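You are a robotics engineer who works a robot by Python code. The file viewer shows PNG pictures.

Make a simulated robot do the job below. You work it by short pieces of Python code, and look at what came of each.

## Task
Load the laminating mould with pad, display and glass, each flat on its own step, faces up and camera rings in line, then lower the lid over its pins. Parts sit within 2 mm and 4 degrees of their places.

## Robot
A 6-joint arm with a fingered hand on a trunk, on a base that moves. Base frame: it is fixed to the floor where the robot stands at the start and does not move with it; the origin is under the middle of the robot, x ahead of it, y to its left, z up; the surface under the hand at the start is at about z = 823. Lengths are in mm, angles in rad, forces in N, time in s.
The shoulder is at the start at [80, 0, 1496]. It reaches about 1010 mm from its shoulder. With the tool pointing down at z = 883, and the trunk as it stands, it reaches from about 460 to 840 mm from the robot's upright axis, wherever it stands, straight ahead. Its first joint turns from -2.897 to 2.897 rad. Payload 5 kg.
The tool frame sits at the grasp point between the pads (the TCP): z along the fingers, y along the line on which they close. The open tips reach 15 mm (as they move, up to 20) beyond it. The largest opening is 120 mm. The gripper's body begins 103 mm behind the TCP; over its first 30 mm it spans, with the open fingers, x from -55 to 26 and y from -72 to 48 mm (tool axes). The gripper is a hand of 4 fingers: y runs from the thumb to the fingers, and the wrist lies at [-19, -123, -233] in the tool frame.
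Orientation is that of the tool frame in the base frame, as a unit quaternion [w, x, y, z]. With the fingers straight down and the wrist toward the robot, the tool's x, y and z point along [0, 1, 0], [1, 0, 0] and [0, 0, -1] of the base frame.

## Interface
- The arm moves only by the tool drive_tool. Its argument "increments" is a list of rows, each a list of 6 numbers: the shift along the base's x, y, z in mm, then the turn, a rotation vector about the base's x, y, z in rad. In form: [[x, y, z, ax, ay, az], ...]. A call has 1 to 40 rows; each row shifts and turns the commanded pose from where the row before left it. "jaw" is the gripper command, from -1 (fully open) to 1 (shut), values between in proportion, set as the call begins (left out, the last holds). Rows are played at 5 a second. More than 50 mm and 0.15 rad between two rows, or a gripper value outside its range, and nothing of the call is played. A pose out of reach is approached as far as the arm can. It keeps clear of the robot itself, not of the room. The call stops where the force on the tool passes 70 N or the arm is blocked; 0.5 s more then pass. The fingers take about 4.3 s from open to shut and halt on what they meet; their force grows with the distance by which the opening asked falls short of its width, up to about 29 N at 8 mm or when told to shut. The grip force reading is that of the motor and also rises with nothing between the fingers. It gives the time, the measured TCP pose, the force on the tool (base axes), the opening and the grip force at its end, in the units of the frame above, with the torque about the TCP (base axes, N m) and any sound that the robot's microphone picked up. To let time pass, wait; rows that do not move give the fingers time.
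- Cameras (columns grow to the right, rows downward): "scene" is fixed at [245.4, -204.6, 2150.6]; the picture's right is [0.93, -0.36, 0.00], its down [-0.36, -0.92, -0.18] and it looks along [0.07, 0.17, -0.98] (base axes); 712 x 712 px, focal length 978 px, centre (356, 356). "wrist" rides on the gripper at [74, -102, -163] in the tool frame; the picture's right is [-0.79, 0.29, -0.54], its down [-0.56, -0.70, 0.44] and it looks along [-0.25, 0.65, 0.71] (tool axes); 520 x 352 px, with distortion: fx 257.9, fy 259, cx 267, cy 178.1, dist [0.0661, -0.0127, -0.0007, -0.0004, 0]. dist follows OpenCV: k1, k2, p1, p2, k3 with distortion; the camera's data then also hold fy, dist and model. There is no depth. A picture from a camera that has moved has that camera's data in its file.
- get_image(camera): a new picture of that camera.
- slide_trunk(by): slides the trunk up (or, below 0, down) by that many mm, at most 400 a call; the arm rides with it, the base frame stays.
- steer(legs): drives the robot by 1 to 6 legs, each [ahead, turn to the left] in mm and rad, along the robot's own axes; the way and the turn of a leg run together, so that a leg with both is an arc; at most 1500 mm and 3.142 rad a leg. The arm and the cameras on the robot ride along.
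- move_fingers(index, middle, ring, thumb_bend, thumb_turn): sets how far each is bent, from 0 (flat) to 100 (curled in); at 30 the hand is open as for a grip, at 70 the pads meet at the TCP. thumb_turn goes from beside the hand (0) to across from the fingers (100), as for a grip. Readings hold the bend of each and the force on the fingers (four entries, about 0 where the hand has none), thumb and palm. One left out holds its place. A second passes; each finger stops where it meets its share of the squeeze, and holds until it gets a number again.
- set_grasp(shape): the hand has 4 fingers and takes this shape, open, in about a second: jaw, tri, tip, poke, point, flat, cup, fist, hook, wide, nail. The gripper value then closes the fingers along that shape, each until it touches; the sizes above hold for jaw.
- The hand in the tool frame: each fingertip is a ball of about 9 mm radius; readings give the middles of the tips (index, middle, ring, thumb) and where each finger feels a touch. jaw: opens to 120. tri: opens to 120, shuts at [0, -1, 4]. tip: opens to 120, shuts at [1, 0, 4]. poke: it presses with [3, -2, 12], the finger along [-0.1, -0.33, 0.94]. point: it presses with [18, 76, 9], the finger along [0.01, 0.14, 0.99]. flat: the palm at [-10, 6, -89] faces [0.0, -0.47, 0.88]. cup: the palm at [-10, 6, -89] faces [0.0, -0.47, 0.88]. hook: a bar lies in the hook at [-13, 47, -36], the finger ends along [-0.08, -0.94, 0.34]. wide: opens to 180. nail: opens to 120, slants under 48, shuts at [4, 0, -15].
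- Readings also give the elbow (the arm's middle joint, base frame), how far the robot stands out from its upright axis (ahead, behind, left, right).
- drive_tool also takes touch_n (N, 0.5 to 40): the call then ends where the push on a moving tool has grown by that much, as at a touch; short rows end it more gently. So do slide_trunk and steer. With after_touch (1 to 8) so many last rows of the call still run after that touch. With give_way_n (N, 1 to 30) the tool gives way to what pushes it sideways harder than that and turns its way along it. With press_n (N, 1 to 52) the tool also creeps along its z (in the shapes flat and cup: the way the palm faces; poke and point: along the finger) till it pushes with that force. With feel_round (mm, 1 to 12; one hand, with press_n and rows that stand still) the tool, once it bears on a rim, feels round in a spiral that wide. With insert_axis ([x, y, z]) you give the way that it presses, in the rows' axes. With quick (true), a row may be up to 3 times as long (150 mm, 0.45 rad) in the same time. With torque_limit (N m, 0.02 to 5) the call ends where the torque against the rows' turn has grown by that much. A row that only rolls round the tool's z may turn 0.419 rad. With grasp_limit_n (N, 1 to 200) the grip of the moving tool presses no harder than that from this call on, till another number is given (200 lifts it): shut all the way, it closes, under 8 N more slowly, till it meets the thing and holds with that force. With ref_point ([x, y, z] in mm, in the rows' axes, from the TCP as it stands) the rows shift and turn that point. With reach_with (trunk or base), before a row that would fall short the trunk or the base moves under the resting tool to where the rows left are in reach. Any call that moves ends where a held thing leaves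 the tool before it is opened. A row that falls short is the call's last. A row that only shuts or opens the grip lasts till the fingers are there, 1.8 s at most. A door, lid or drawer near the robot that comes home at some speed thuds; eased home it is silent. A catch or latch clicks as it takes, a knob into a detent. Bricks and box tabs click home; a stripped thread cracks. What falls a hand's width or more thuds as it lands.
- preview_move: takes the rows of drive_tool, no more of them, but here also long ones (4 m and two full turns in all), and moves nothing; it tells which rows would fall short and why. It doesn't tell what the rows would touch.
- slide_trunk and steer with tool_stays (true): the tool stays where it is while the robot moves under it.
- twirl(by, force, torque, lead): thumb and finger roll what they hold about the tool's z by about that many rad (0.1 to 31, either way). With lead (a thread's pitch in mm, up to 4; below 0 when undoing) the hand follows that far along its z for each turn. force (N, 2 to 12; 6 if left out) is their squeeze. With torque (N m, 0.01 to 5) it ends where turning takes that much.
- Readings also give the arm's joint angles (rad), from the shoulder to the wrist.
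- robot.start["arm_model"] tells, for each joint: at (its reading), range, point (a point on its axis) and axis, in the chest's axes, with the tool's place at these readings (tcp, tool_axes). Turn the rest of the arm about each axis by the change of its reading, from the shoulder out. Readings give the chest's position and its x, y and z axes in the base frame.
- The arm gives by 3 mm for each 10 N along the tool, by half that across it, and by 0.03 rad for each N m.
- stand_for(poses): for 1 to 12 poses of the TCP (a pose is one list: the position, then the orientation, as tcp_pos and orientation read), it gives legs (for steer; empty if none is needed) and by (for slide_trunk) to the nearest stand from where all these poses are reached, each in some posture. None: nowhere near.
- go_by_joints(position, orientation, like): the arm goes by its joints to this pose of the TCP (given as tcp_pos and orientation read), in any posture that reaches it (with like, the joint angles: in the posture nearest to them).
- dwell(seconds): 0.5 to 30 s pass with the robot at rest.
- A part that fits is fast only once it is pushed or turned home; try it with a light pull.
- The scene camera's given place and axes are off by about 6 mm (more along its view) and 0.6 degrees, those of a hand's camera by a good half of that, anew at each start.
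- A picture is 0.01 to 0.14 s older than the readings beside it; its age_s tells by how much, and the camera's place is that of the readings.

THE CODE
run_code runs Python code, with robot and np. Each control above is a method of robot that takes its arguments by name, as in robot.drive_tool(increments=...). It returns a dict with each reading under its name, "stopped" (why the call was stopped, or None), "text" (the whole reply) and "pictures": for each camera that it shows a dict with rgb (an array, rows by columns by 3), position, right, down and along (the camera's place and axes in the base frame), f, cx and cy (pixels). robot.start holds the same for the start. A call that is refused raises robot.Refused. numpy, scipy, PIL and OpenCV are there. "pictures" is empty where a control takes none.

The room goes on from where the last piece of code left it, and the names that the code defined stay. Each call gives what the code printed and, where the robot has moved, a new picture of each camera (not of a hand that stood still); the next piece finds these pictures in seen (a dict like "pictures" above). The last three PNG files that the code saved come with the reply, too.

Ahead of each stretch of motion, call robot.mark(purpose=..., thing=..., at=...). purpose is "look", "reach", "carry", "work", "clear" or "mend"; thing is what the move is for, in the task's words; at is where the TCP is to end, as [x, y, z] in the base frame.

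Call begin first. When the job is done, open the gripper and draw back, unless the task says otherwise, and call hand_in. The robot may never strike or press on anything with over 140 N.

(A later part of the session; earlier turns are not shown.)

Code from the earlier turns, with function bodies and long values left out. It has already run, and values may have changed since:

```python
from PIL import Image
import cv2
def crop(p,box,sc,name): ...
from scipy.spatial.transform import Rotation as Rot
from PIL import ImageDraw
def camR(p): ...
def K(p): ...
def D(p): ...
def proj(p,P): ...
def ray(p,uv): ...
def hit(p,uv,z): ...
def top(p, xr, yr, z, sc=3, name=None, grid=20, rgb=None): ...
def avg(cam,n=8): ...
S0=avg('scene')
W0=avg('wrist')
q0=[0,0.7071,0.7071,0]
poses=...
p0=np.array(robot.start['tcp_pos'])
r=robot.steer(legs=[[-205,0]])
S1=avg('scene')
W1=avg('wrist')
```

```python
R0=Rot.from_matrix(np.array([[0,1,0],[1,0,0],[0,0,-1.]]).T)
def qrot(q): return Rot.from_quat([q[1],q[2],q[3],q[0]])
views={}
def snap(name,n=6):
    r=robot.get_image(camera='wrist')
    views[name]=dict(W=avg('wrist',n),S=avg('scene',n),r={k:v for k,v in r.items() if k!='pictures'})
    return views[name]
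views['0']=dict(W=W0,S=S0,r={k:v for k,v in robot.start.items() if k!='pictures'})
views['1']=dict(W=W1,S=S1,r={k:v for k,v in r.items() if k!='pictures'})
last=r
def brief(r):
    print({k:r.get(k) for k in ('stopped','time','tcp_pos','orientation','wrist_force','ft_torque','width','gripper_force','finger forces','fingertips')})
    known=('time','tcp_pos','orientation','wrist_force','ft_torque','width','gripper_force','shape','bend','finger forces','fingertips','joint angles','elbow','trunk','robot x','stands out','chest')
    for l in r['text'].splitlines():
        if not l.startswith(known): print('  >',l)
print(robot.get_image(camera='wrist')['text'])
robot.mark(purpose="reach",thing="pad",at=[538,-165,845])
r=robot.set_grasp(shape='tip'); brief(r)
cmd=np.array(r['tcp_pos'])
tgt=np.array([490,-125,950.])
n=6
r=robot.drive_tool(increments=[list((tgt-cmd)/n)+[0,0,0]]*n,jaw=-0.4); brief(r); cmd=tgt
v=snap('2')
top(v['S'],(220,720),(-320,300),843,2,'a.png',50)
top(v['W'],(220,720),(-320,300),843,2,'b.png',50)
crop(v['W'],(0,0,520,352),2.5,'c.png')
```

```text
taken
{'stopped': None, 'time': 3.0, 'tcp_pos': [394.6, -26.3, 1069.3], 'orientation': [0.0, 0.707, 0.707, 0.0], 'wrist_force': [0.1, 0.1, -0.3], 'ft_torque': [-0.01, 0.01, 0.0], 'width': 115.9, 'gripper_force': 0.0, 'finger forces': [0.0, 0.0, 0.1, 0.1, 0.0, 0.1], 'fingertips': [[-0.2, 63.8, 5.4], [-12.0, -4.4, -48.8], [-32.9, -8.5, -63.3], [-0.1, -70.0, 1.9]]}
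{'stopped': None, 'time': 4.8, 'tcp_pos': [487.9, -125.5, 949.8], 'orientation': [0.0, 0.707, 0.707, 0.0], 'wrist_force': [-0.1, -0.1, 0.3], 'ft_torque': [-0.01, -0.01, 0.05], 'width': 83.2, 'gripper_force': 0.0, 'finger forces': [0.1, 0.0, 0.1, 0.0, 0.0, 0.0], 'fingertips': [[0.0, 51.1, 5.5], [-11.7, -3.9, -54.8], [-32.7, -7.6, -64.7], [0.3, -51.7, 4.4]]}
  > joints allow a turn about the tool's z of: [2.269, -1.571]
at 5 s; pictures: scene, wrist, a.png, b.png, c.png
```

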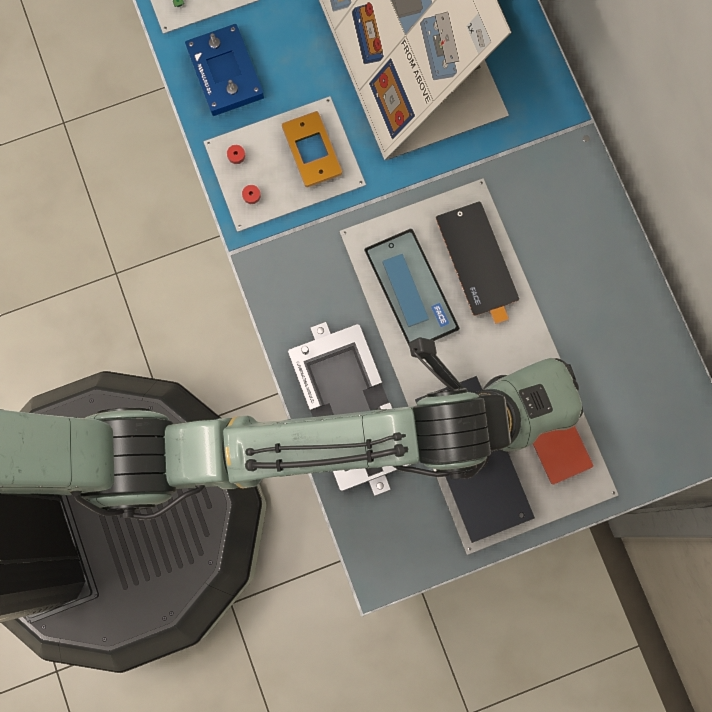

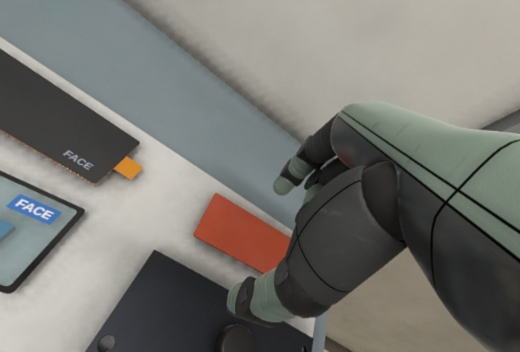

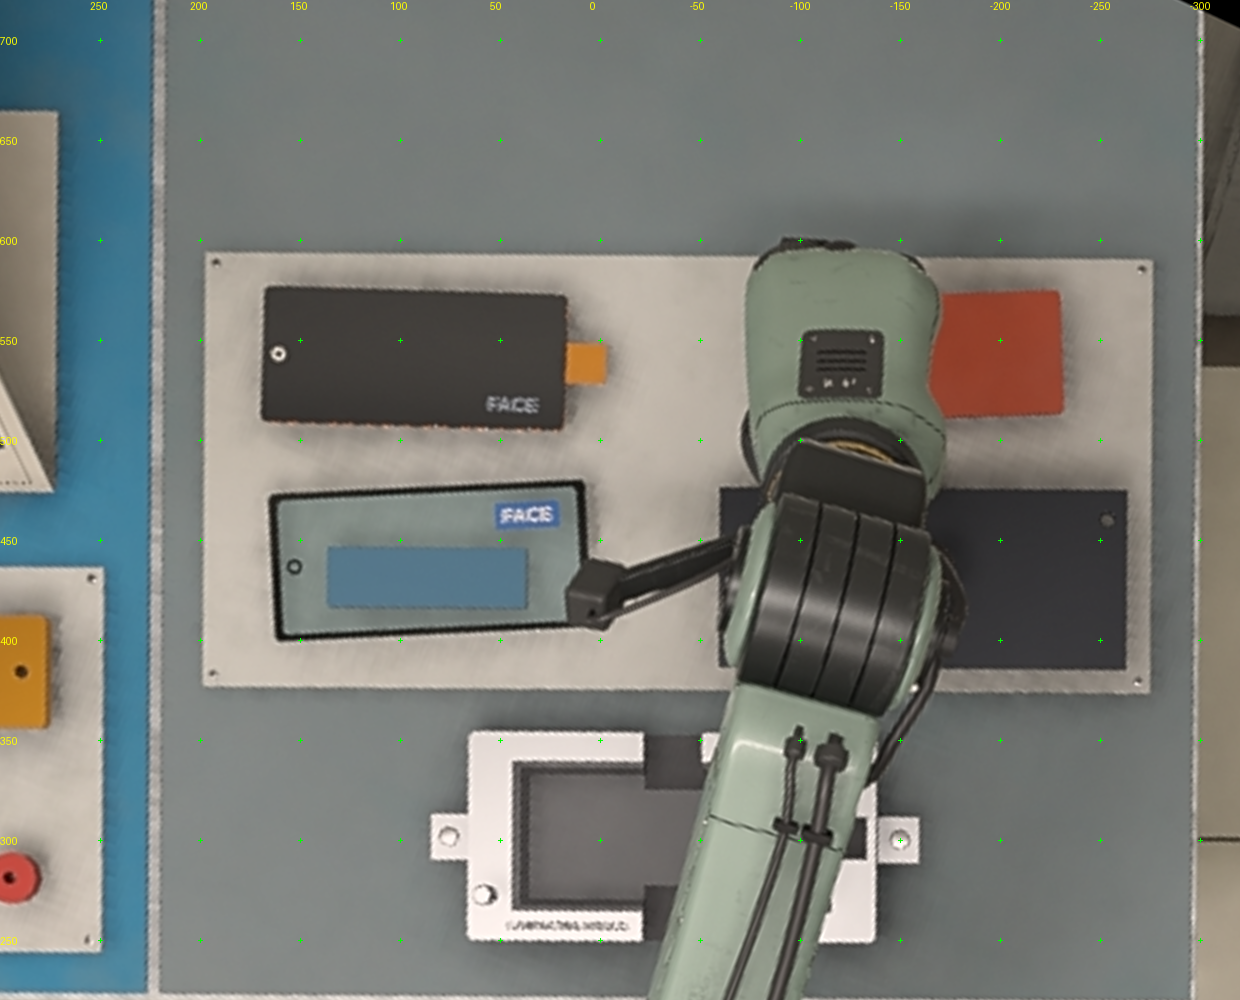

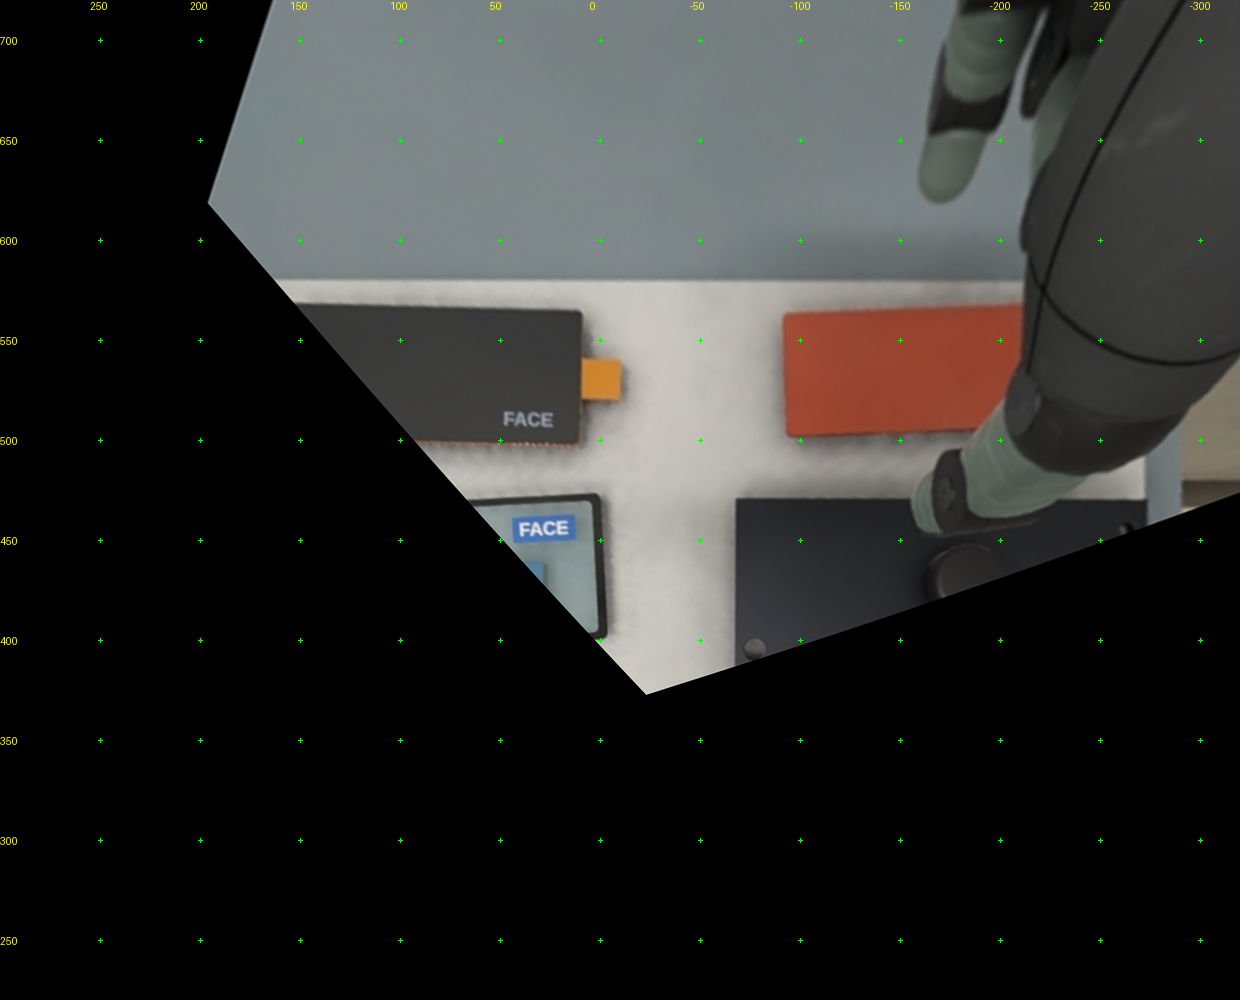

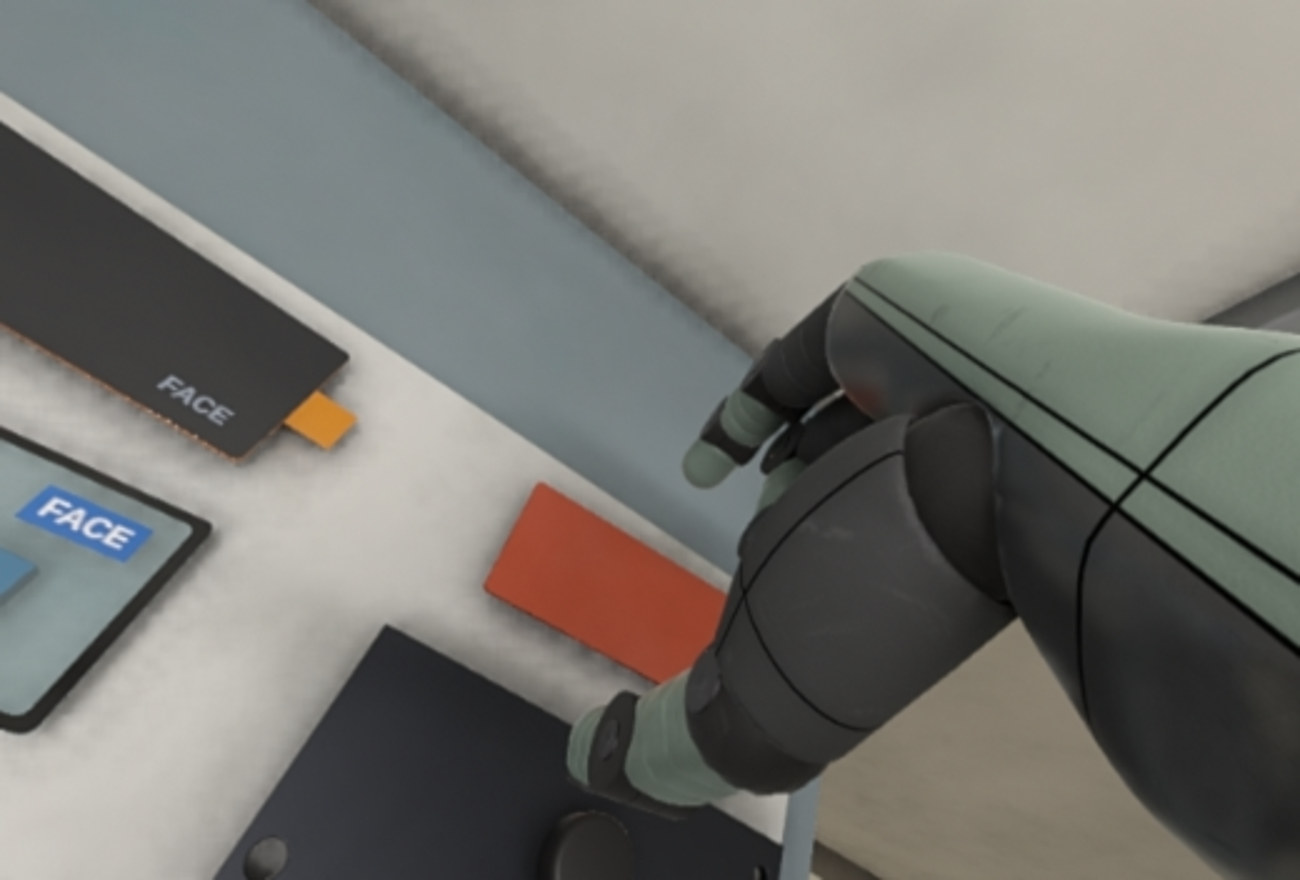

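```python
v=views['2']
a=top(views['1']['S'],(240,365),(-170,95),843,5); b=top(v['S'],(240,365),(-170,95),843,5)
c=a.copy(); c[:,:(95+22)*5]=b[:,:(95+22)*5]
c=np.clip((c/255.)**0.7*300-20,0,255).astype(np.uint8); Image.fromarray(c).save('a.png')
im=Image.fromarray(W1['rgb']).crop((20,275,230,352)).resize((210*7,77*7),Image.BICUBIC); im.save('b.png')
for k in views: print(k,views[k]['W']['position'],views[k]['W']['along'],views[k]['W']['right'])
print(robot.get_image(camera='wrist').keys())
crop(v['W'],(210,150,330,335),6,'c.png')
```

```text
0 [ 493.    46.6 1232.1] [ 0.6538 -0.2523 -0.7133] [ 0.2874 -0.7894  0.5425]
1 [ 291.6   47.  1233.7] [ 0.6552 -0.2516 -0.7124] [ 0.2872 -0.7892  0.5428]
2 [ 384.9  -52.4 1113.5] [ 0.6532 -0.2504 -0.7146] [ 0.2887 -0.79    0.5409]
dict_keys(['stopped', 'text', 'taken', 'pictures'])
at 5 s; pictures: a.png, b.png, c.png
```

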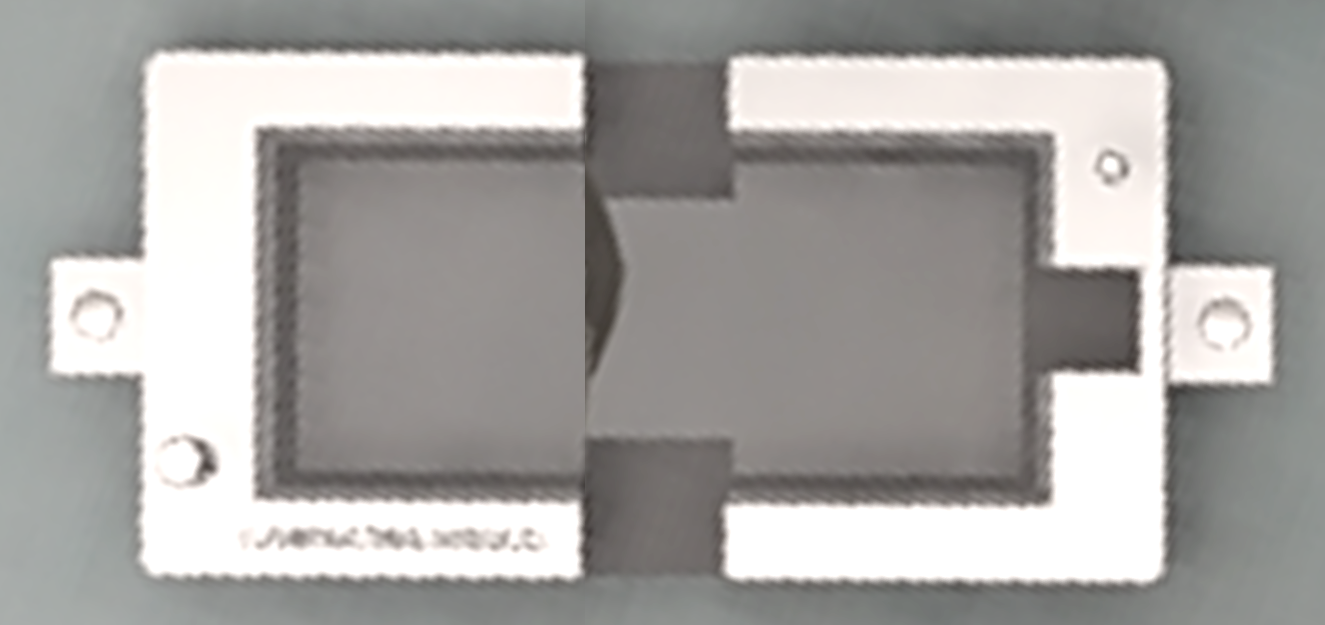

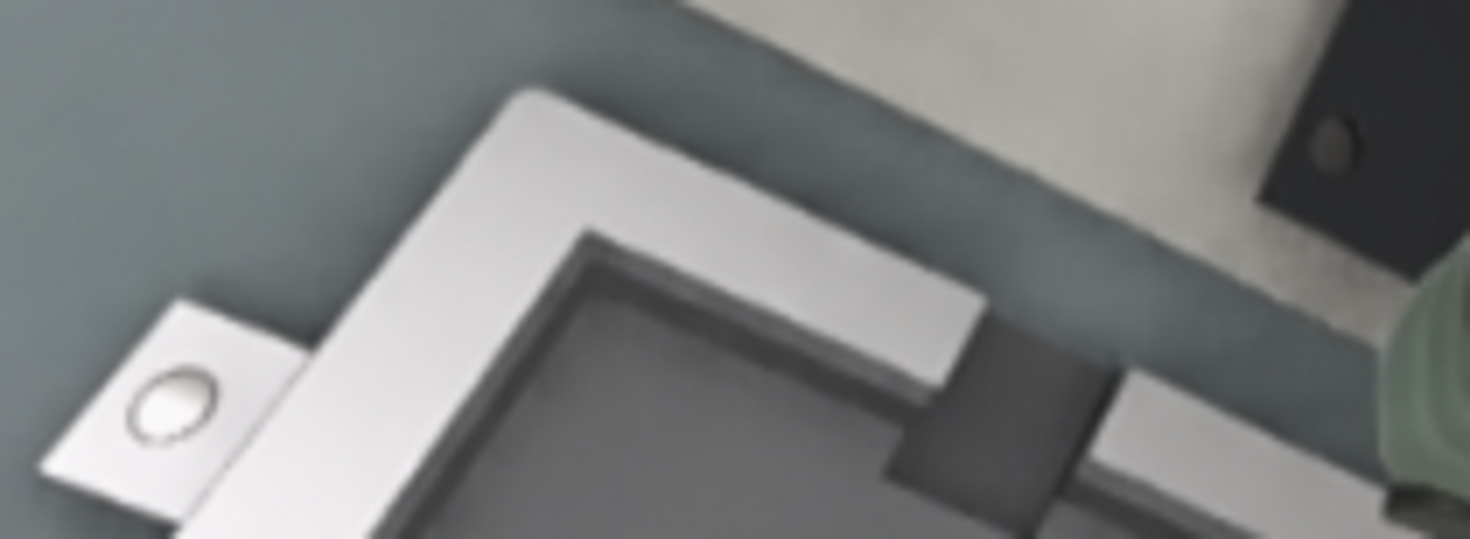

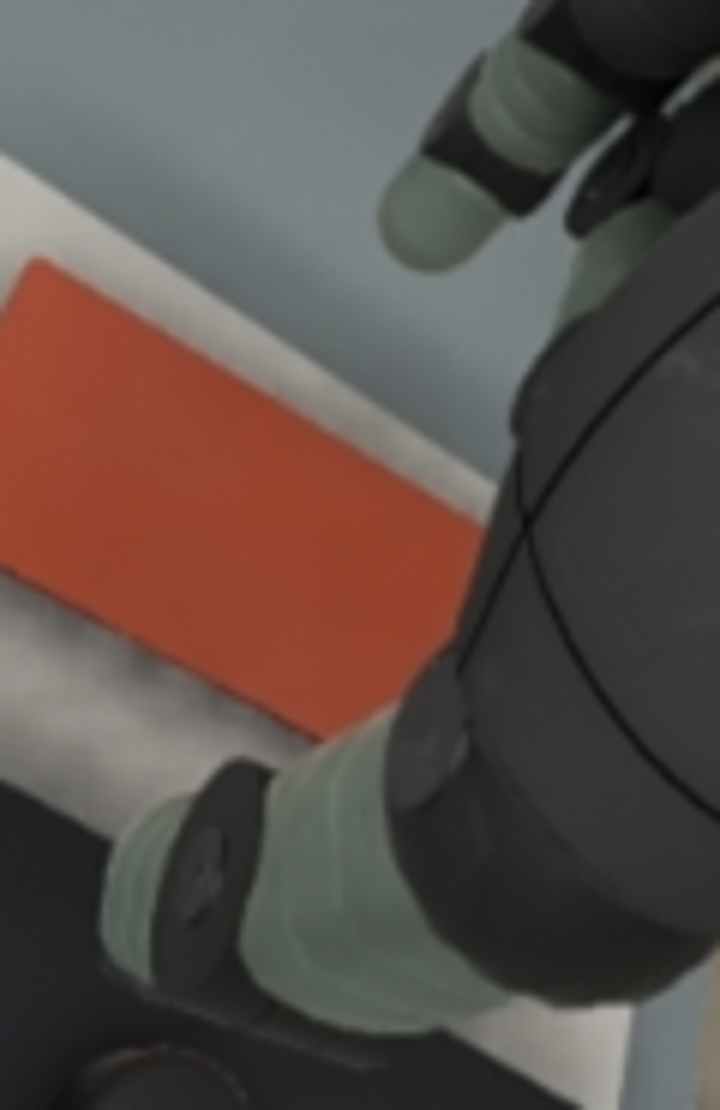

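```python
for i in range(3):
    p=robot.get_image(camera='wrist')['pictures']['wrist']; print(p['position'],p['along'],p['right'])
p=r['pictures'].get('wrist'); print(p and (p['position'],p['along'],p['right']))
p=seen['wrist']; print(p['position'],p['along'],p['right'])
pr=robot.preview_move(increments=[[0]*6]); print(pr['text'])
print(r['text'])
```

```text
[ 384.9  -52.4 1113.5] [ 0.6532 -0.2504 -0.7146] [ 0.2887 -0.79    0.5409]
[ 384.9  -52.4 1113.5] [ 0.6532 -0.2504 -0.7146] [ 0.2887 -0.79    0.5409]
[ 384.9  -52.4 1113.5] [ 0.6532 -0.2504 -0.7146] [ 0.2887 -0.79    0.5409]
None
[ 384.9  -52.4 1113.5] [ 0.6532 -0.2504 -0.7146] [ 0.2887 -0.79    0.5409]
every row is in reach
fingertips at the last pose, as now bent (base frame): [[540.0, -125.0, 945.0], [485.0, -137.0, 1005.0], [481.0, -158.0, 1015.0], [437.0, -125.0, 946.0]]
time: 4.8
tcp_pos: [487.9, -125.5, 949.8]
orientation: [0.0, 0.707, 0.707, 0.0]
wrist_force: [-0.1, -0.1, 0.3]
ft_torque: [-0.01, -0.01, 0.05]
width: 83.2
gripper_force: 0.0
shape: tip
bend: [41.0, 93.0, 95.0, 42.0, 99.0]
finger forces: [0.1, 0.0, 0.1, 0.0, 0.0, 0.0]
fingertips: [[0.0, 51.1, 5.5], [-11.7, -3.9, -54.8], [-32.7, -7.6, -64.7], [0.3, -51.7, 4.4]]
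joint angles: [0.291, 0.337, 0.0, 1.52, 0.183, -1.237, -0.295]
elbow: [45.1, -50.2, 1124.9]
joints allow a turn about the tool's z of: [2.269, -1.571]
trunk travel left (down, up): [-775.0, 65.0]
robot x, y, heading: [-202.9, -2.5, -0.001]
stands out: [758.0, 296.0, 338.0, 338.0]
chest position: [-202.0, 0.9, 1495.6]
chest axes: [[1.0, 0.0, 0.0004], [0.0, 1.0, -0.0002], [-0.0004, 0.0002, 1.0]]
at 5 s; pictures: scene, wrist
```

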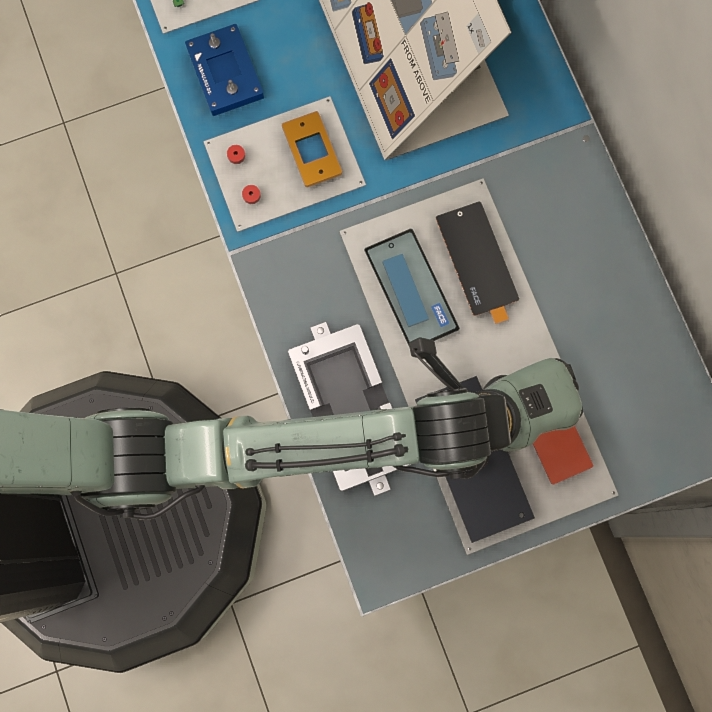

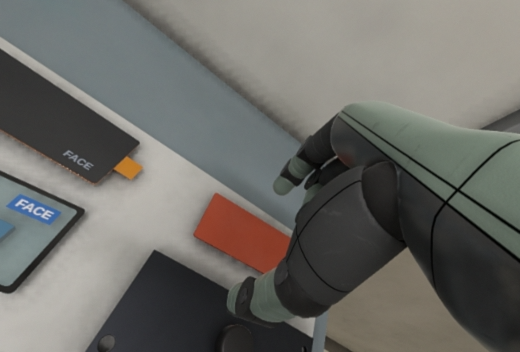

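```python
from scipy.optimize import least_squares
from scipy.ndimage import map_coordinates, gaussian_filter1d
CT=np.array([73.6,-102.3,-162.7]); RC=camR(W0)@R0.as_matrix()   # camera axes (rows) in tool frame
def orth(M): u,s,vt=np.linalg.svd(M); return u@vt
RC=orth(RC)
def toolpose(p):
    Rt=orth(camR(p)).T@RC; return p['position']-Rt@CT,Rt
P={};PR={}
def addp(k,v,s): P[k]=float(v); PR[k]=(float(v),float(s))
for i in range(3):
    addp(f'S.t{i}',0,6 if i<2 else 10); addp(f'S.r{i}',0,.008); addp(f'W.t{i}',0,2.5); addp(f'W.r{i}',0,.005)
addp('S.b',0,.3); addp('W.b',0,.3)
def addrect(n,x,y,z,a,w,l,t,st=.5):
    for k,v,s in zip('xyzawlt',(x,y,z,a,w,l,t),(30,30,30,.2,20,20,st)): addp(n+'.'+k,v,s)
addrect('mat',481,-47,833,0,216,476,1.5); addrect('pad',536,-164,843,.036,61,144,2,1); addrect('disp',534,84,843,-.022,67,151,1.5); addrect('glass',434,77,843,.055,73,157,1); addrect('lid',426,-169,846,0,89,203,4,1.5)
addrect('mould',298,-44,843,0,104,203,15,3); addp('mould.pw',75,5); addp('mould.pl',159,5); addp('mould.nw',29,5)
cams={}
def addcam(name,p,kind,mask,objs,sp=.35,sr=.0008):
    m=np.zeros(p['rgb'].shape[:2],np.uint8)
    for poly in mask: cv2.fillPoly(m,[np.array(poly,np.int32)],1)
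    cams[name]=dict(p=p,kind=kind,mask=m,objs=objs)
    if kind=='W':
        for i in range(3): addp(f'{name}.t{i}',0,sp); addp(f'{name}.r{i}',0,sr)
def v3(P,k): return np.array([P[k+'0'],P[k+'1'],P[k+'2']])
def corrW(P,p,name=None):
    t,Rt=toolpose(p)
    if name: t=t+v3(P,name+'.t'); Rt=Rot.from_rotvec(v3(P,name+'.r')).as_matrix()@Rt
    A=RC@Rot.from_rotvec(v3(P,'W.r')).as_matrix().T@Rt.T
    q=dict(p); q['position']=t+Rt@(CT+v3(P,'W.t')); q['right'],q['down'],q['along']=A; q['tcp']=t; q['Rt']=Rt; return q
def corrS(P,p):
    A=orth(camR(p))@Rot.from_rotvec(v3(P,'S.r')).as_matrix().T
    q=dict(p); q['position']=p['position']+v3(P,'S.t'); q['right'],q['down'],q['along']=A; return q
def cam(P,name):
    c=cams[name]; return corrS(P,c['p']) if c['kind']=='S' else corrW(P,c['p'],name)
def loc(P,n,pts):
    pts=np.array(pts,float); a=P[n+'.a']; c,s=np.cos(a),np.sin(a)
    return np.stack([P[n+'.x']+c*pts[...,0]-s*pts[...,1],P[n+'.y']+s*pts[...,0]+c*pts[...,1],P[n+'.z']+pts[...,2]],-1)
def edges(P,n,q):
    w,l,t=P[n+'.w']/2,P[n+'.l']/2,P[n+'.t']; a=P[n+'.a']; d=q['position'][:2]-[P[n+'.x'],P[n+'.y']]
    cx=np.cos(a)*d[0]+np.sin(a)*d[1]; cy=-np.sin(a)*d[0]+np.cos(a)*d[1]; E={}; m=5
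    if n!='mould':
        for s in(1,-1):
            z=-t if s*cx>w else 0; E['x%+d'%s]=[[s*w,-l+m,z],[s*w,l-m,z]]
            z=-t if s*cy>l else 0
            if n=='disp' and s<0: E['y-a']=[[-w+m,-l,z],[-14,-l,z]];E['y-b']=[[14,-l,z],[w-m,-l,z]]
            else: E['y%+d'%s]=[[-w+m,s*l,z],[w-m,s*l,z]]
    else:
        pw,pl,nw=P['mould.pw']/2,P['mould.pl']/2,P['mould.nw']/2
        for s in(1,-1):
            for u in(1,-1):
                if s*cx<w+8: E['ox%+d%+d'%(s,u)]=[[s*w,u*(nw+3),0],[s*w,u*(l-m),0]]
                E['ix%+d%+d'%(s,u)]=[[s*pw,u*(nw+3),0],[s*pw,u*(pl-3),0]]
                E['n%+d%+d'%(s,u)]=[[s*(pw+3),u*nw,0],[s*(w-3),u*nw,0]]
                if s*cy<l: E['oy%+d%+d'%(s,u)]=[[u*16,s*l,0],[u*(w-m),s*l,0]]
                E['iy%+d%+d'%(s,u)]=[[u*(14 if s<0 else 0),s*pl,0],[u*(pw-3),s*pl,0]]
    return {k:loc(P,n,e) for k,e in E.items()}
EDGEF={}
def getedges(P,n,q): return EDGEF.get(n,edges)(P,n,q)
def measure(name,rng=2.5,minc=18):
    c=cams[name]; q=cam(P,name); img=c['p']['f32']; H,W=img.shape[:2]; out=[]
    for n in c['objs']:
        for k,(A,B) in getedges(P,n,q).items():
            if (n,k) in c.get('skip',()): continue
            ts=np.linspace(0,1,400); uv=proj(q,A+ts[:,None]*(B-A)); 
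            ok=(uv[:,0]>4)&(uv[:,0]<W-5)&(uv[:,1]>4)&(uv[:,1]<H-5)
            if ok.sum()<3: continue
            sel=[];lastp=None
            for i in np.where(ok)[0]:
                if c['mask'][int(uv[i,1]),int(uv[i,0])]: continue
                if lastp is None or np.linalg.norm(uv[i]-lastp)>=1.5: sel.append(i); lastp=uv[i]
            if len(sel)<3: continue
            ts=ts[sel]; uv=uv[sel]; tg=proj(q,A+(ts[:,None]+1e-3)*(B-A))-uv; tg/=np.linalg.norm(tg,axis=1)[:,None]; nr=np.c_[-tg[:,1],tg[:,0]]
            ss=np.arange(-rng-2.5,rng+2.51,.1); pts=uv[:,None]+ss[None,:,None]*nr[:,None]+PIX
            prof=np.stack([map_coordinates(img[...,ch],[pts[...,1],pts[...,0]],order=1,mode='nearest') for ch in range(3)],-1)
            g=gaussian_filter1d(prof,6,axis=1,order=1)*10; gm=np.linalg.norm(g,axis=-1); gm[:,np.abs(ss)>rng]=0
            j=gm.argmax(1); ii=np.arange(len(j)); good=(gm[ii,j]>minc)&(np.abs(ss[j])<rng-.15)
            if good.sum()<3: continue
            sg=np.sign(g[ii,j].sum(-1))
            out.append(dict(cam=name,obj=n,k=k,t=ts[good],uv=(uv+ss[j][:,None]*nr)[good],n=nr[good],sg=sg[good]))
    return out
PIX=0.0
EXTRA=[]
def resid(P,obs,split=False):
    qs={};es={};R=[]
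    for o in obs:
        if o['cam'] not in qs: qs[o['cam']]=cam(P,o['cam'])
        q=qs[o['cam']]; key=(o['cam'],o['obj'])
        if key not in es: es[key]=getedges(P,o['obj'],q)
        if o['k'] not in es[key]: R.append(np.zeros(len(o['t']))); continue
        A,B=es[key][o['k']]; uv=proj(q,A+o['t'][:,None]*(B-A))
        R.append(((uv-o['uv'])*o['n']).sum(1)-o['sg']*P[cams[o['cam']]['kind']+'.b'])
    return R
SD={}
def solve(obs,keys=None,it=3):
    keys=list(keys or P); sc=np.array([PR[k][1] for k in keys]); m=np.array([PR[k][0] for k in keys])
    for _ in range(it):
        R=resid(P,obs); ws=[]
        for rr in R:
            dev=rr-np.median(rr); w=1/np.sqrt(1+(dev/.5)**2)**2/np.sqrt(1+(np.median(rr)/.5)**2); ws.append(w/np.sqrt(.2**2+len(rr)*.06**2))
        ws=np.concatenate(ws)
        def f(x):
            Q=dict(P); Q.update(zip(keys,x*sc+m)); return np.concatenate([np.concatenate(resid(Q,obs))*ws,x]+[np.atleast_1d(e(Q)) for e in EXTRA])
        x=(np.array([P[k] for k in keys])-m)/sc; f0=f(x); J=np.stack([(f(x+1e-4*e)-f0)/1e-4 for e in np.eye(len(x))],1)
        Hh=J.T@J; x=x-np.linalg.solve(Hh,J.T@f0); P.update(zip(keys,x*sc+m))
    SD.update(zip(keys,np.sqrt(np.diag(np.linalg.inv(Hh)))*sc))
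def show(*names):
    for n in names: print(n,' '.join(f"{k.split('.')[1]}={P[k]:.4f}±{SD.get(k,0):.4f}" if PR[k][1]<.25 else f"{k.split('.')[1]}={P[k]:.2f}±{SD.get(k,0):.2f}" for k in P if k.startswith(n+'.')))
def overlay(name,fn,box=None,sc=3,obs=None,objs=None):
    c=cams[name]; q=cam(P,name); H,W=c['mask'].shape; box=box or (0,0,W,H)
    im=Image.fromarray(c['p']['rgb']).crop(box); im=im.resize((im.width*sc,im.height*sc),Image.BICUBIC); d=ImageDraw.Draw(im)
    tr=lambda uv:(uv+PIX+.5-box[:2])*sc-.5
    for n in objs or c['objs']:
        for k,(A,B) in getedges(P,n,q).items():
            uv=proj(q,A+np.linspace(0,1,40)[:,None]*(B-A)); uv=uv[uv[:,0]>-900]
            if len(uv)>1: d.line([tuple(x) for x in tr(uv)],fill=(0,255,0))
    for o in obs or []:
        if o['cam']==name:
            for x in tr(o['uv']): d.point(tuple(x),fill=(255,0,255))
    im.save(fn)
hand_open=[[(520,125),(345,95),(265,160),(270,185),(295,200),(270,255),(230,285),(205,330),(215,352),(275,352),(325,310),(405,260),(470,352),(520,352)]]
hand_tip=[[(520,125),(345,95),(268,180),(275,200),(295,202),(282,255),(270,268),(243,272),(222,292),(224,318),(280,335),(325,322),(405,260),(470,352),(520,352)]]
allo=['mat','pad','disp','glass','lid','mould']
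addcam('w0',W0,'W',hand_open,['mat','disp','pad'])
addcam('w1',W1,'W',hand_open,allo,sp=1.0,sr=.0015)
addcam('w2',views['2']['W'],'W',hand_tip,allo[:5])
addcam('s1',S1,'S',[[(270,320),(280,245),(320,250),(345,300),(385,295),(460,275),(515,295),(515,350),(400,385),(350,405),(280,410)]],allo)
addcam('s2',views['2']['S'],'S',[[(220,415),(410,400),(430,385),(405,350),(415,333),(440,340),(465,380),(550,352),(590,365),(590,425),(520,455),(470,485),(220,490)]],allo)
P['S.t0']=-4.5;P['S.t1']=-7.5;P['S.r2']=.007; P['S.t1']-=1.3; P['S.t0']+=1
for rng in (5,4,3,2):
    obs=sum([measure(n,rng) for n in cams],[]); solve(obs,it=2)
show('S','W','w0','w1','w2',*allo)
for o,rr in zip(obs,resid(P,obs)):
    if abs(np.median(rr))>.2 or rr.std()>.35: print(o['cam'],o['obj'],o['k'],len(rr),round(np.median(rr),2),round(rr.std(),2))
overlay('w1','a.png',(0,90,340,352),4,obs);overlay('w2','b.png',(0,20,340,352),4,obs);overlay('s2','c.png',(280,170,630,560),3,obs)
```

```text
S t0=-4.24±3.14 r0=-0.0017±0.0017 t1=-4.07±2.97 r1=0.0005±0.0020 t2=-2.50±3.52 r2=0.0001±0.0027 b=-0.06±0.04
W t0=0.61±2.29 r0=0.0017±0.0017 t1=0.71±2.30 r1=0.0020±0.0011 t2=-0.25±2.38 r2=0.0036±0.0027 b=-0.13±0.05
w0 t0=-0.23±0.32 r0=-0.0003±0.0008 t1=-0.11±0.31 r1=0.0003±0.0008 t2=0.27±0.30 r2=0.0004±0.0006
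w1 t0=-0.92±0.49 r0=0.0009±0.0009 t1=0.35±0.50 r1=0.0003±0.0011 t2=-0.92±0.39 r2=-0.0002±0.0007
w2 t0=0.36±0.31 r0=0.0001±0.0007 t1=0.08±0.30 r1=-0.0004±0.0007 t2=-0.15±0.31 r2=-0.0005±0.0006
mat x=480.71±2.40 y=-43.74±2.38 z=830.07±2.60 a=-0.0071±0.0026 w=218.64±0.59 l=477.36±1.24 t=1.47±0.46
pad x=537.25±2.43 y=-164.58±2.40 z=840.18±2.61 a=0.0319±0.0028 w=61.56±0.25 l=145.30±0.41 t=3.24±0.49
disp x=536.20±2.45 y=86.83±2.41 z=840.16±2.59 a=-0.0301±0.0027 w=67.84±0.21 l=151.25±0.41 t=-0.16±0.28
glass x=435.21±2.42 y=79.12±2.37 z=839.52±2.60 a=0.0484±0.0027 w=73.47±0.25 l=158.08±0.44 t=1.08±0.43
lid x=425.40±2.39 y=-167.79±2.37 z=845.94±2.58 a=-0.0071±0.0027 w=89.18±0.28 l=202.84±0.55 t=3.74±0.58
mould x=296.76±2.40 y=-42.27±2.34 z=841.97±2.61 a=-0.0072±0.0027 w=104.29±0.30 l=203.79±0.56 t=15.00±3.00 pw=74.73±0.24 pl=159.32±0.45 nw=28.97±0.19
w2 pad x-1 42 -0.12 0.51
w2 disp y-b 9 0.21 0.14
s2 disp y-a 8 -0.21 0.23
at 5 s; pictures: a.png, b.png, c.png
```

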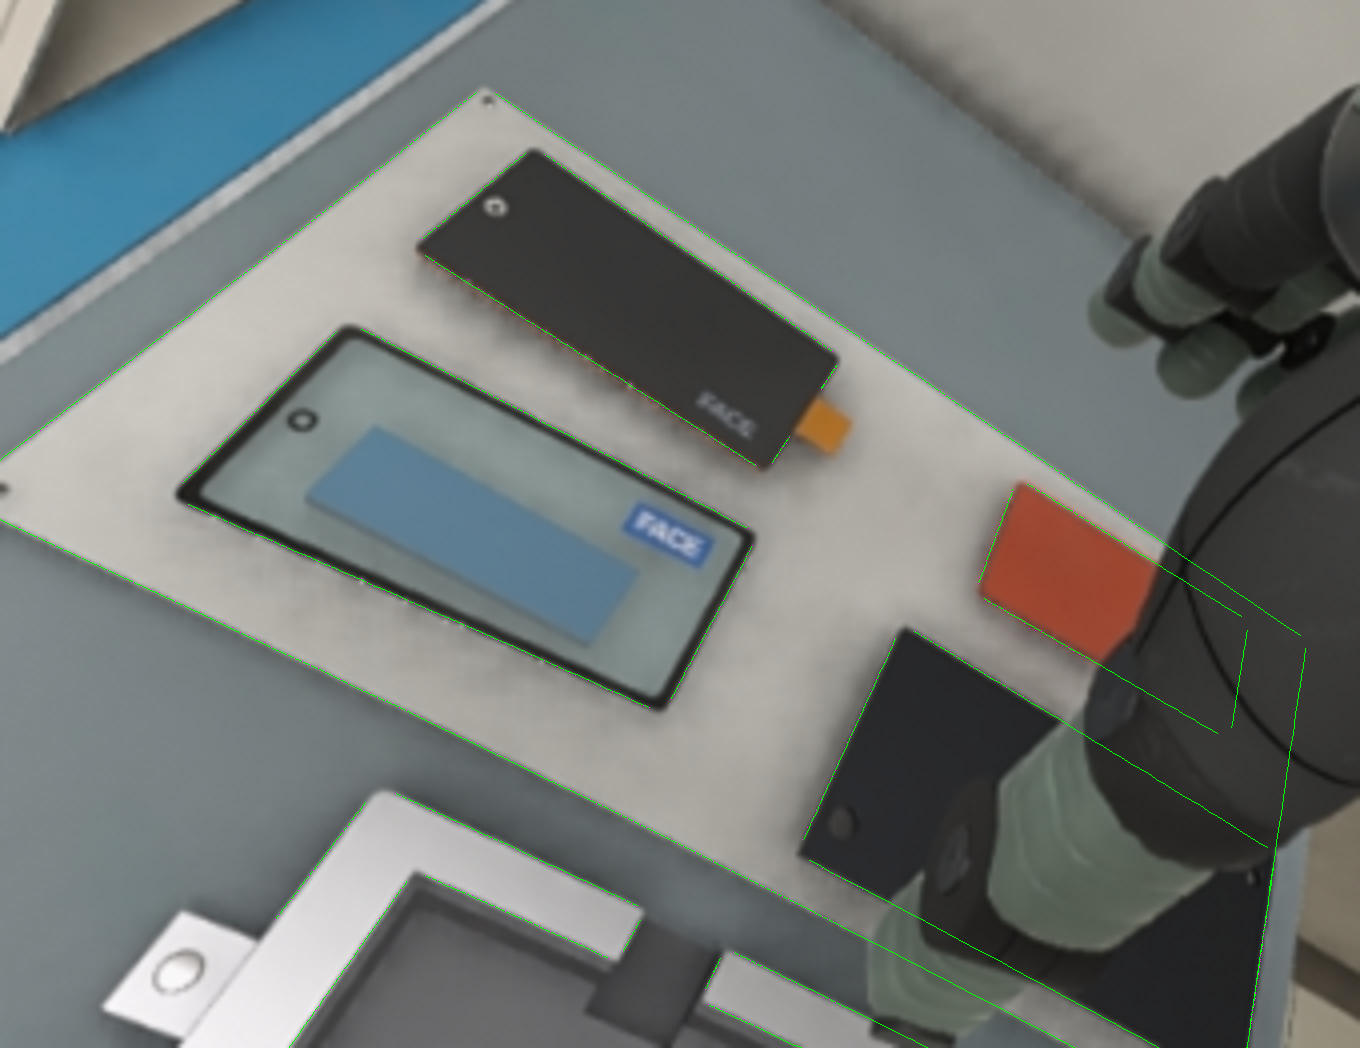

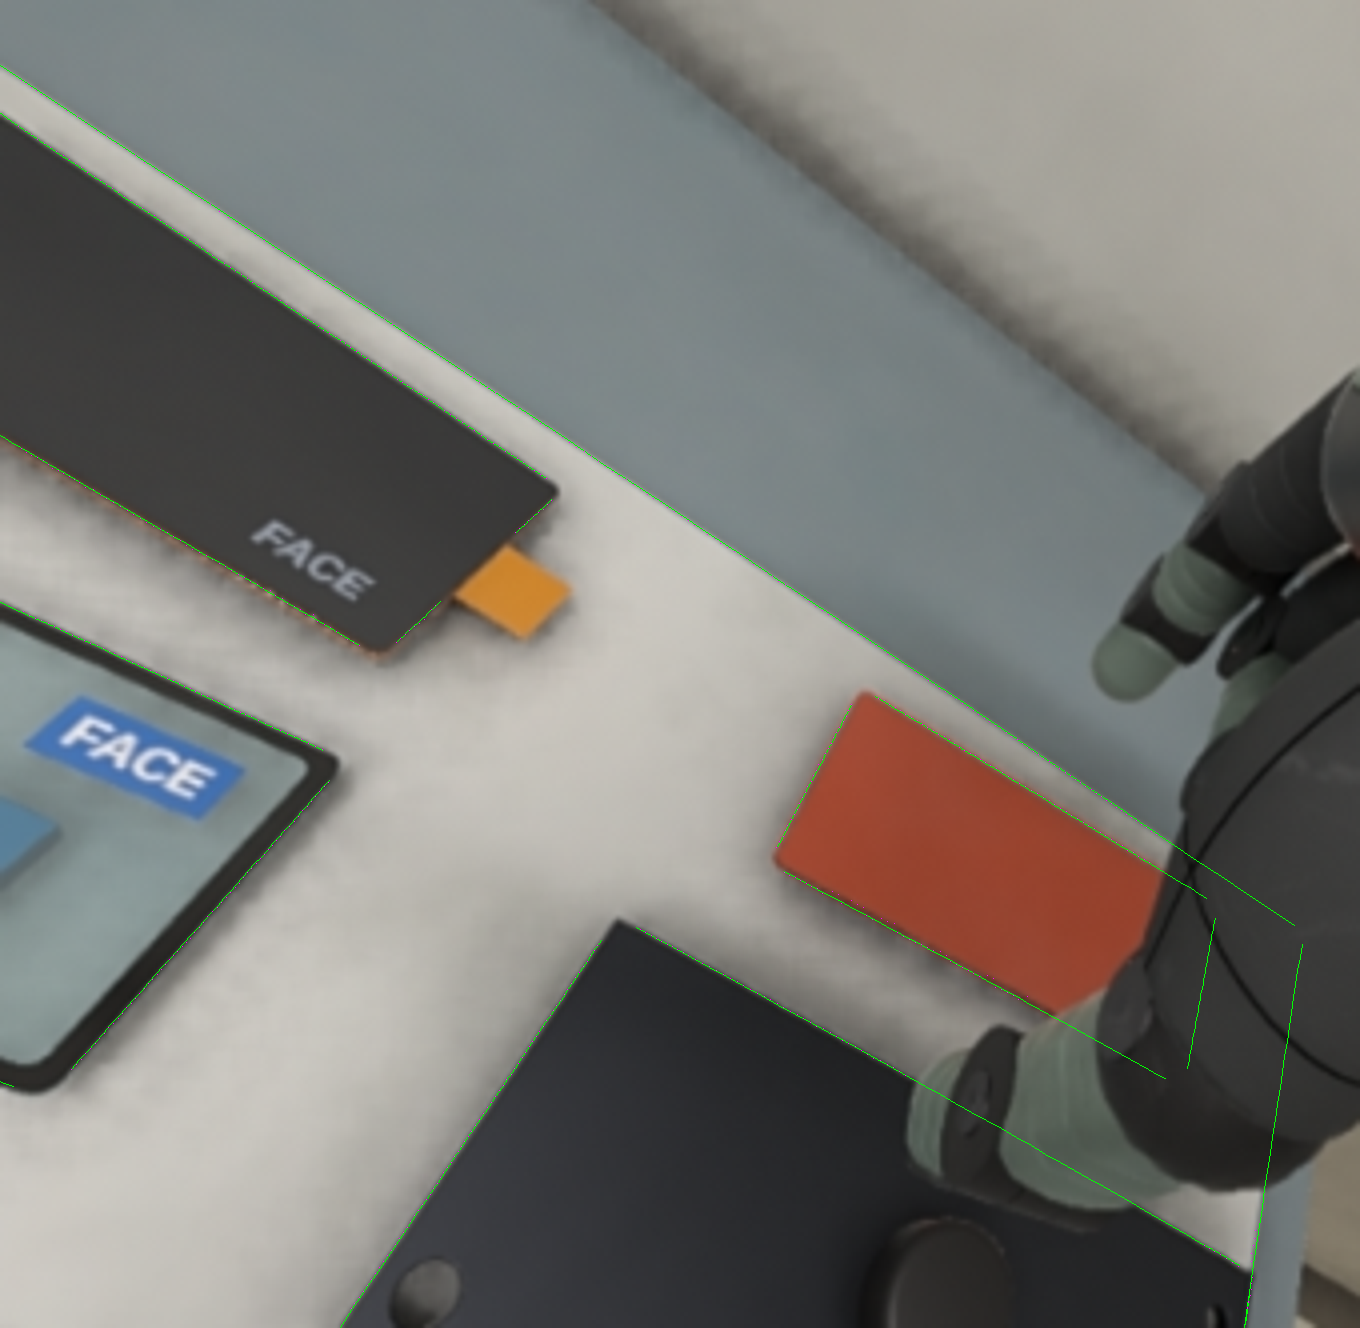

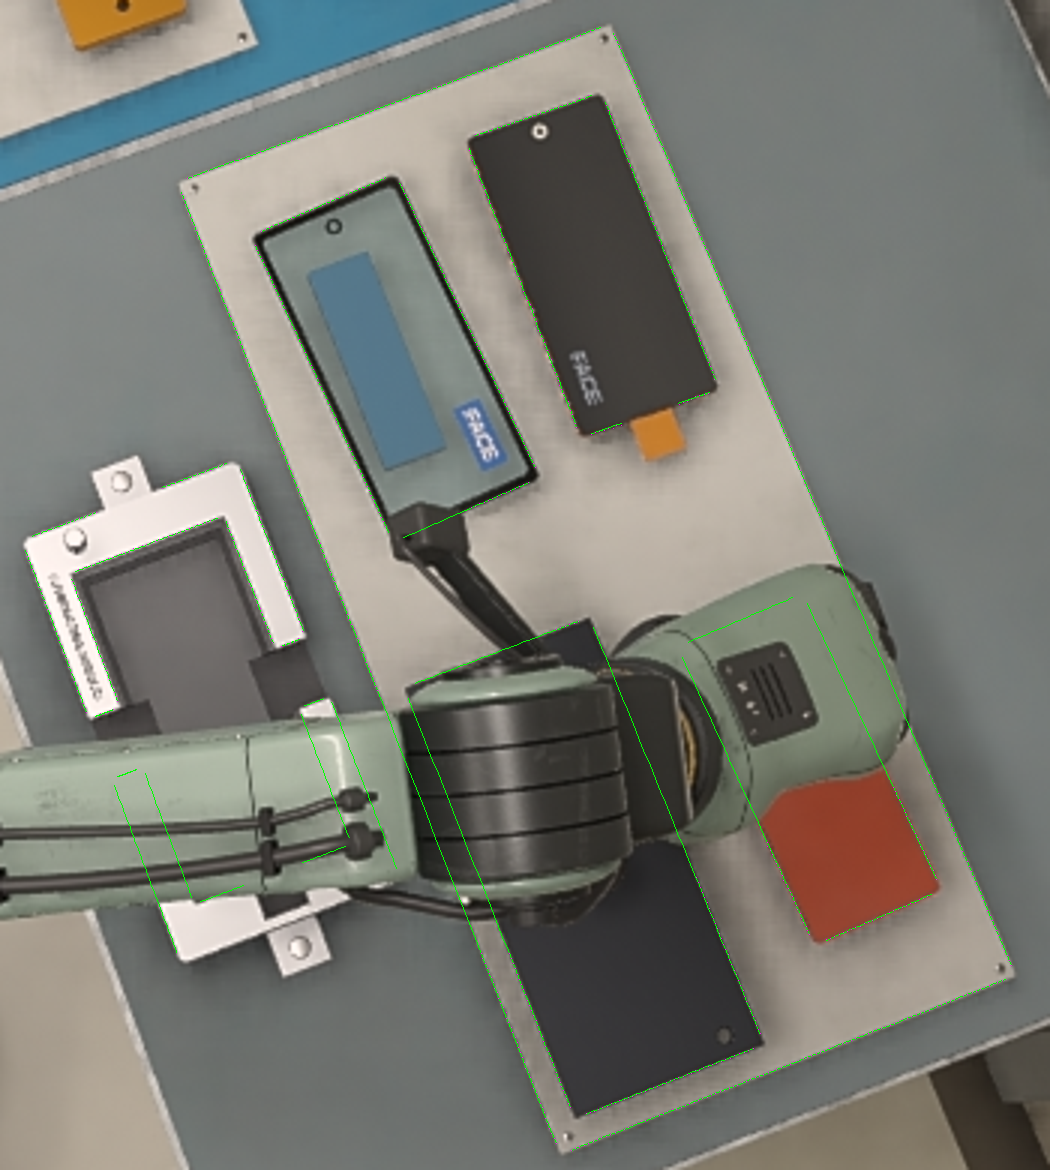

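```python
def tipobs(name,c3,a0,a1,rad=9,rng=3):
    q=cam(P,name); img=cams[name]['p']['f32']; C=q['tcp']+q['Rt']@np.array(c3); c=proj(q,C); rp=rad*q['f']/((C-q['position'])@q['along'])
    an=np.radians(np.linspace(a0,a1,20)); nr=np.c_[np.cos(an),np.sin(an)]; ss=np.arange(-rng-2.5,rng+2.51,.1)
    pts=c+(rp+ss)[None,:,None]*nr[:,None]
    prof=np.stack([map_coordinates(img[...,ch],[pts[...,1],pts[...,0]],order=1) for ch in range(3)],-1)
    gm=np.linalg.norm(gaussian_filter1d(prof,6,axis=1,order=1),axis=-1); gm[:,np.abs(ss)>rng]=0
    uv=pts[np.arange(len(an)),gm.argmax(1)]
    return dict(name=name,c3=np.array(c3),uv=uv,c=c,rp=rp)
def tipres(Q,o):
    q=cam(Q,o['name']); d=ray(q,o['uv']); d/=np.linalg.norm(d,axis=1)[:,None]; C=q['tcp']+q['Rt']@o['c3']-q['position']
    return np.linalg.norm(np.cross(d,C),axis=1)-Q['tip.r']
addp('tip.r',9,.7)
tips=[tipobs('w2',[0,51.1,5.5],50,210),tipobs('w0',[8.3,68.3,4.2],70,200),tipobs('w0',[-14,69.5,5.5],50,190)]
ims=[]
for o in tips:
    b=np.array([260,145,320,205]); im=Image.fromarray(cams[o['name']]['p']['rgb']).crop(tuple(b)).resize((480,480),Image.BICUBIC); d=ImageDraw.Draw(im)
    c=(o['c']+.5-b[:2])*8; rr=o['rp']*8; d.ellipse([*(c-rr),*(c+rr)],outline=(0,255,0))
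    for u in (o['uv']+.5-b[:2])*8: d.ellipse([*(u-1),*(u+1)],fill=(255,0,0))
    ims.append(np.array(im)); print(np.round(tipres(P,o),1))
Image.fromarray(np.hstack(ims)).save('a.png')
EXTRA[:]=[lambda Q:np.concatenate([tipres(Q,o) for o in tips])/.8]
solve(obs); show('S','W','tip',*allo)
for o in tips: print(np.round(tipres(P,o),1))
```

```text
[-0.8 -1.3 -1.4 -1.8 -2.2 -2.4 -2.6 -2.7 -2.7 -2.7 -2.7 -2.7 -2.7 -2.7
 -2.7 -2.7 -2.7 -2.6 -2.3 -2. ]
[-1.5 -1.8 -1.9 -2.1 -2.4 -2.6 -2.7 -2.8 -2.8 -2.8 -2.8 -2.8 -2.8 -2.8
 -2.8 -2.8 -2.8 -2.8 -2.8 -2.6]
[-0.2 -0.4 -0.8 -1.1 -1.4 -1.7 -2.1 -2.3 -2.3 -2.5 -2.6 -2.7 -2.9 -2.9
 -2.9 -2.9 -2.8 -2.8 -2.7 -2.6]
S t0=-5.23±2.76 r0=-0.0015±0.0017 t1=-3.62±2.42 r1=0.0009±0.0020 t2=-3.94±3.01 r2=0.0009±0.0025 b=-0.06±0.04
W t0=1.43±0.80 r0=0.0021±0.0017 t1=-0.78±1.41 r1=0.0022±0.0011 t2=1.25±1.44 r2=0.0028±0.0026 b=-0.14±0.05
tip r=8.45±0.42
mat x=479.13±1.48 y=-42.82±0.78 z=828.49±1.69 a=-0.0064±0.0025 w=218.65±0.59 l=477.41±1.24 t=1.47±0.46
pad x=535.77±1.51 y=-163.63±0.84 z=838.59±1.70 a=0.0326±0.0027 w=61.55±0.25 l=145.29±0.41 t=3.22±0.49
disp x=534.52±1.58 y=87.79±0.76 z=838.59±1.68 a=-0.0294±0.0026 w=67.83±0.21 l=151.25±0.41 t=-0.18±0.28
glass x=433.53±1.54 y=80.00±0.83 z=837.98±1.73 a=0.0491±0.0026 w=73.46±0.25 l=158.09±0.44 t=1.07±0.43
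lid x=423.92±1.46 y=-166.94±0.91 z=844.38±1.68 a=-0.0063±0.0026 w=89.17±0.28 l=202.84±0.55 t=3.72±0.58
mould x=295.17±1.49 y=-41.51±1.00 z=840.46±1.78 a=-0.0065±0.0026 w=104.31±0.30 l=203.82±0.56 t=15.00±3.00 pw=74.72±0.24 pl=159.32±0.45 nw=28.96±0.19
[-0.3 -0.4 -0.2 -0.3 -0.3 -0.4 -0.3 -0.2 -0.   0.1  0.2  0.2  0.2  0.2
  0.1  0.1 -0.1 -0.2 -0.1 -0.1]
[-0.1 -0.2 -0.1 -0.1 -0.2 -0.2 -0.2 -0.1 -0.   0.1  0.1  0.1  0.1  0.1
  0.1  0.  -0.1 -0.2 -0.3 -0.3]
[ 0.3  0.4  0.3  0.3  0.2  0.2  0.   0.   0.2  0.1  0.2  0.1  0.   0.
  0.   0.   0.  -0.  -0.1 -0.1]
at 5 s; pictures: a.png
```

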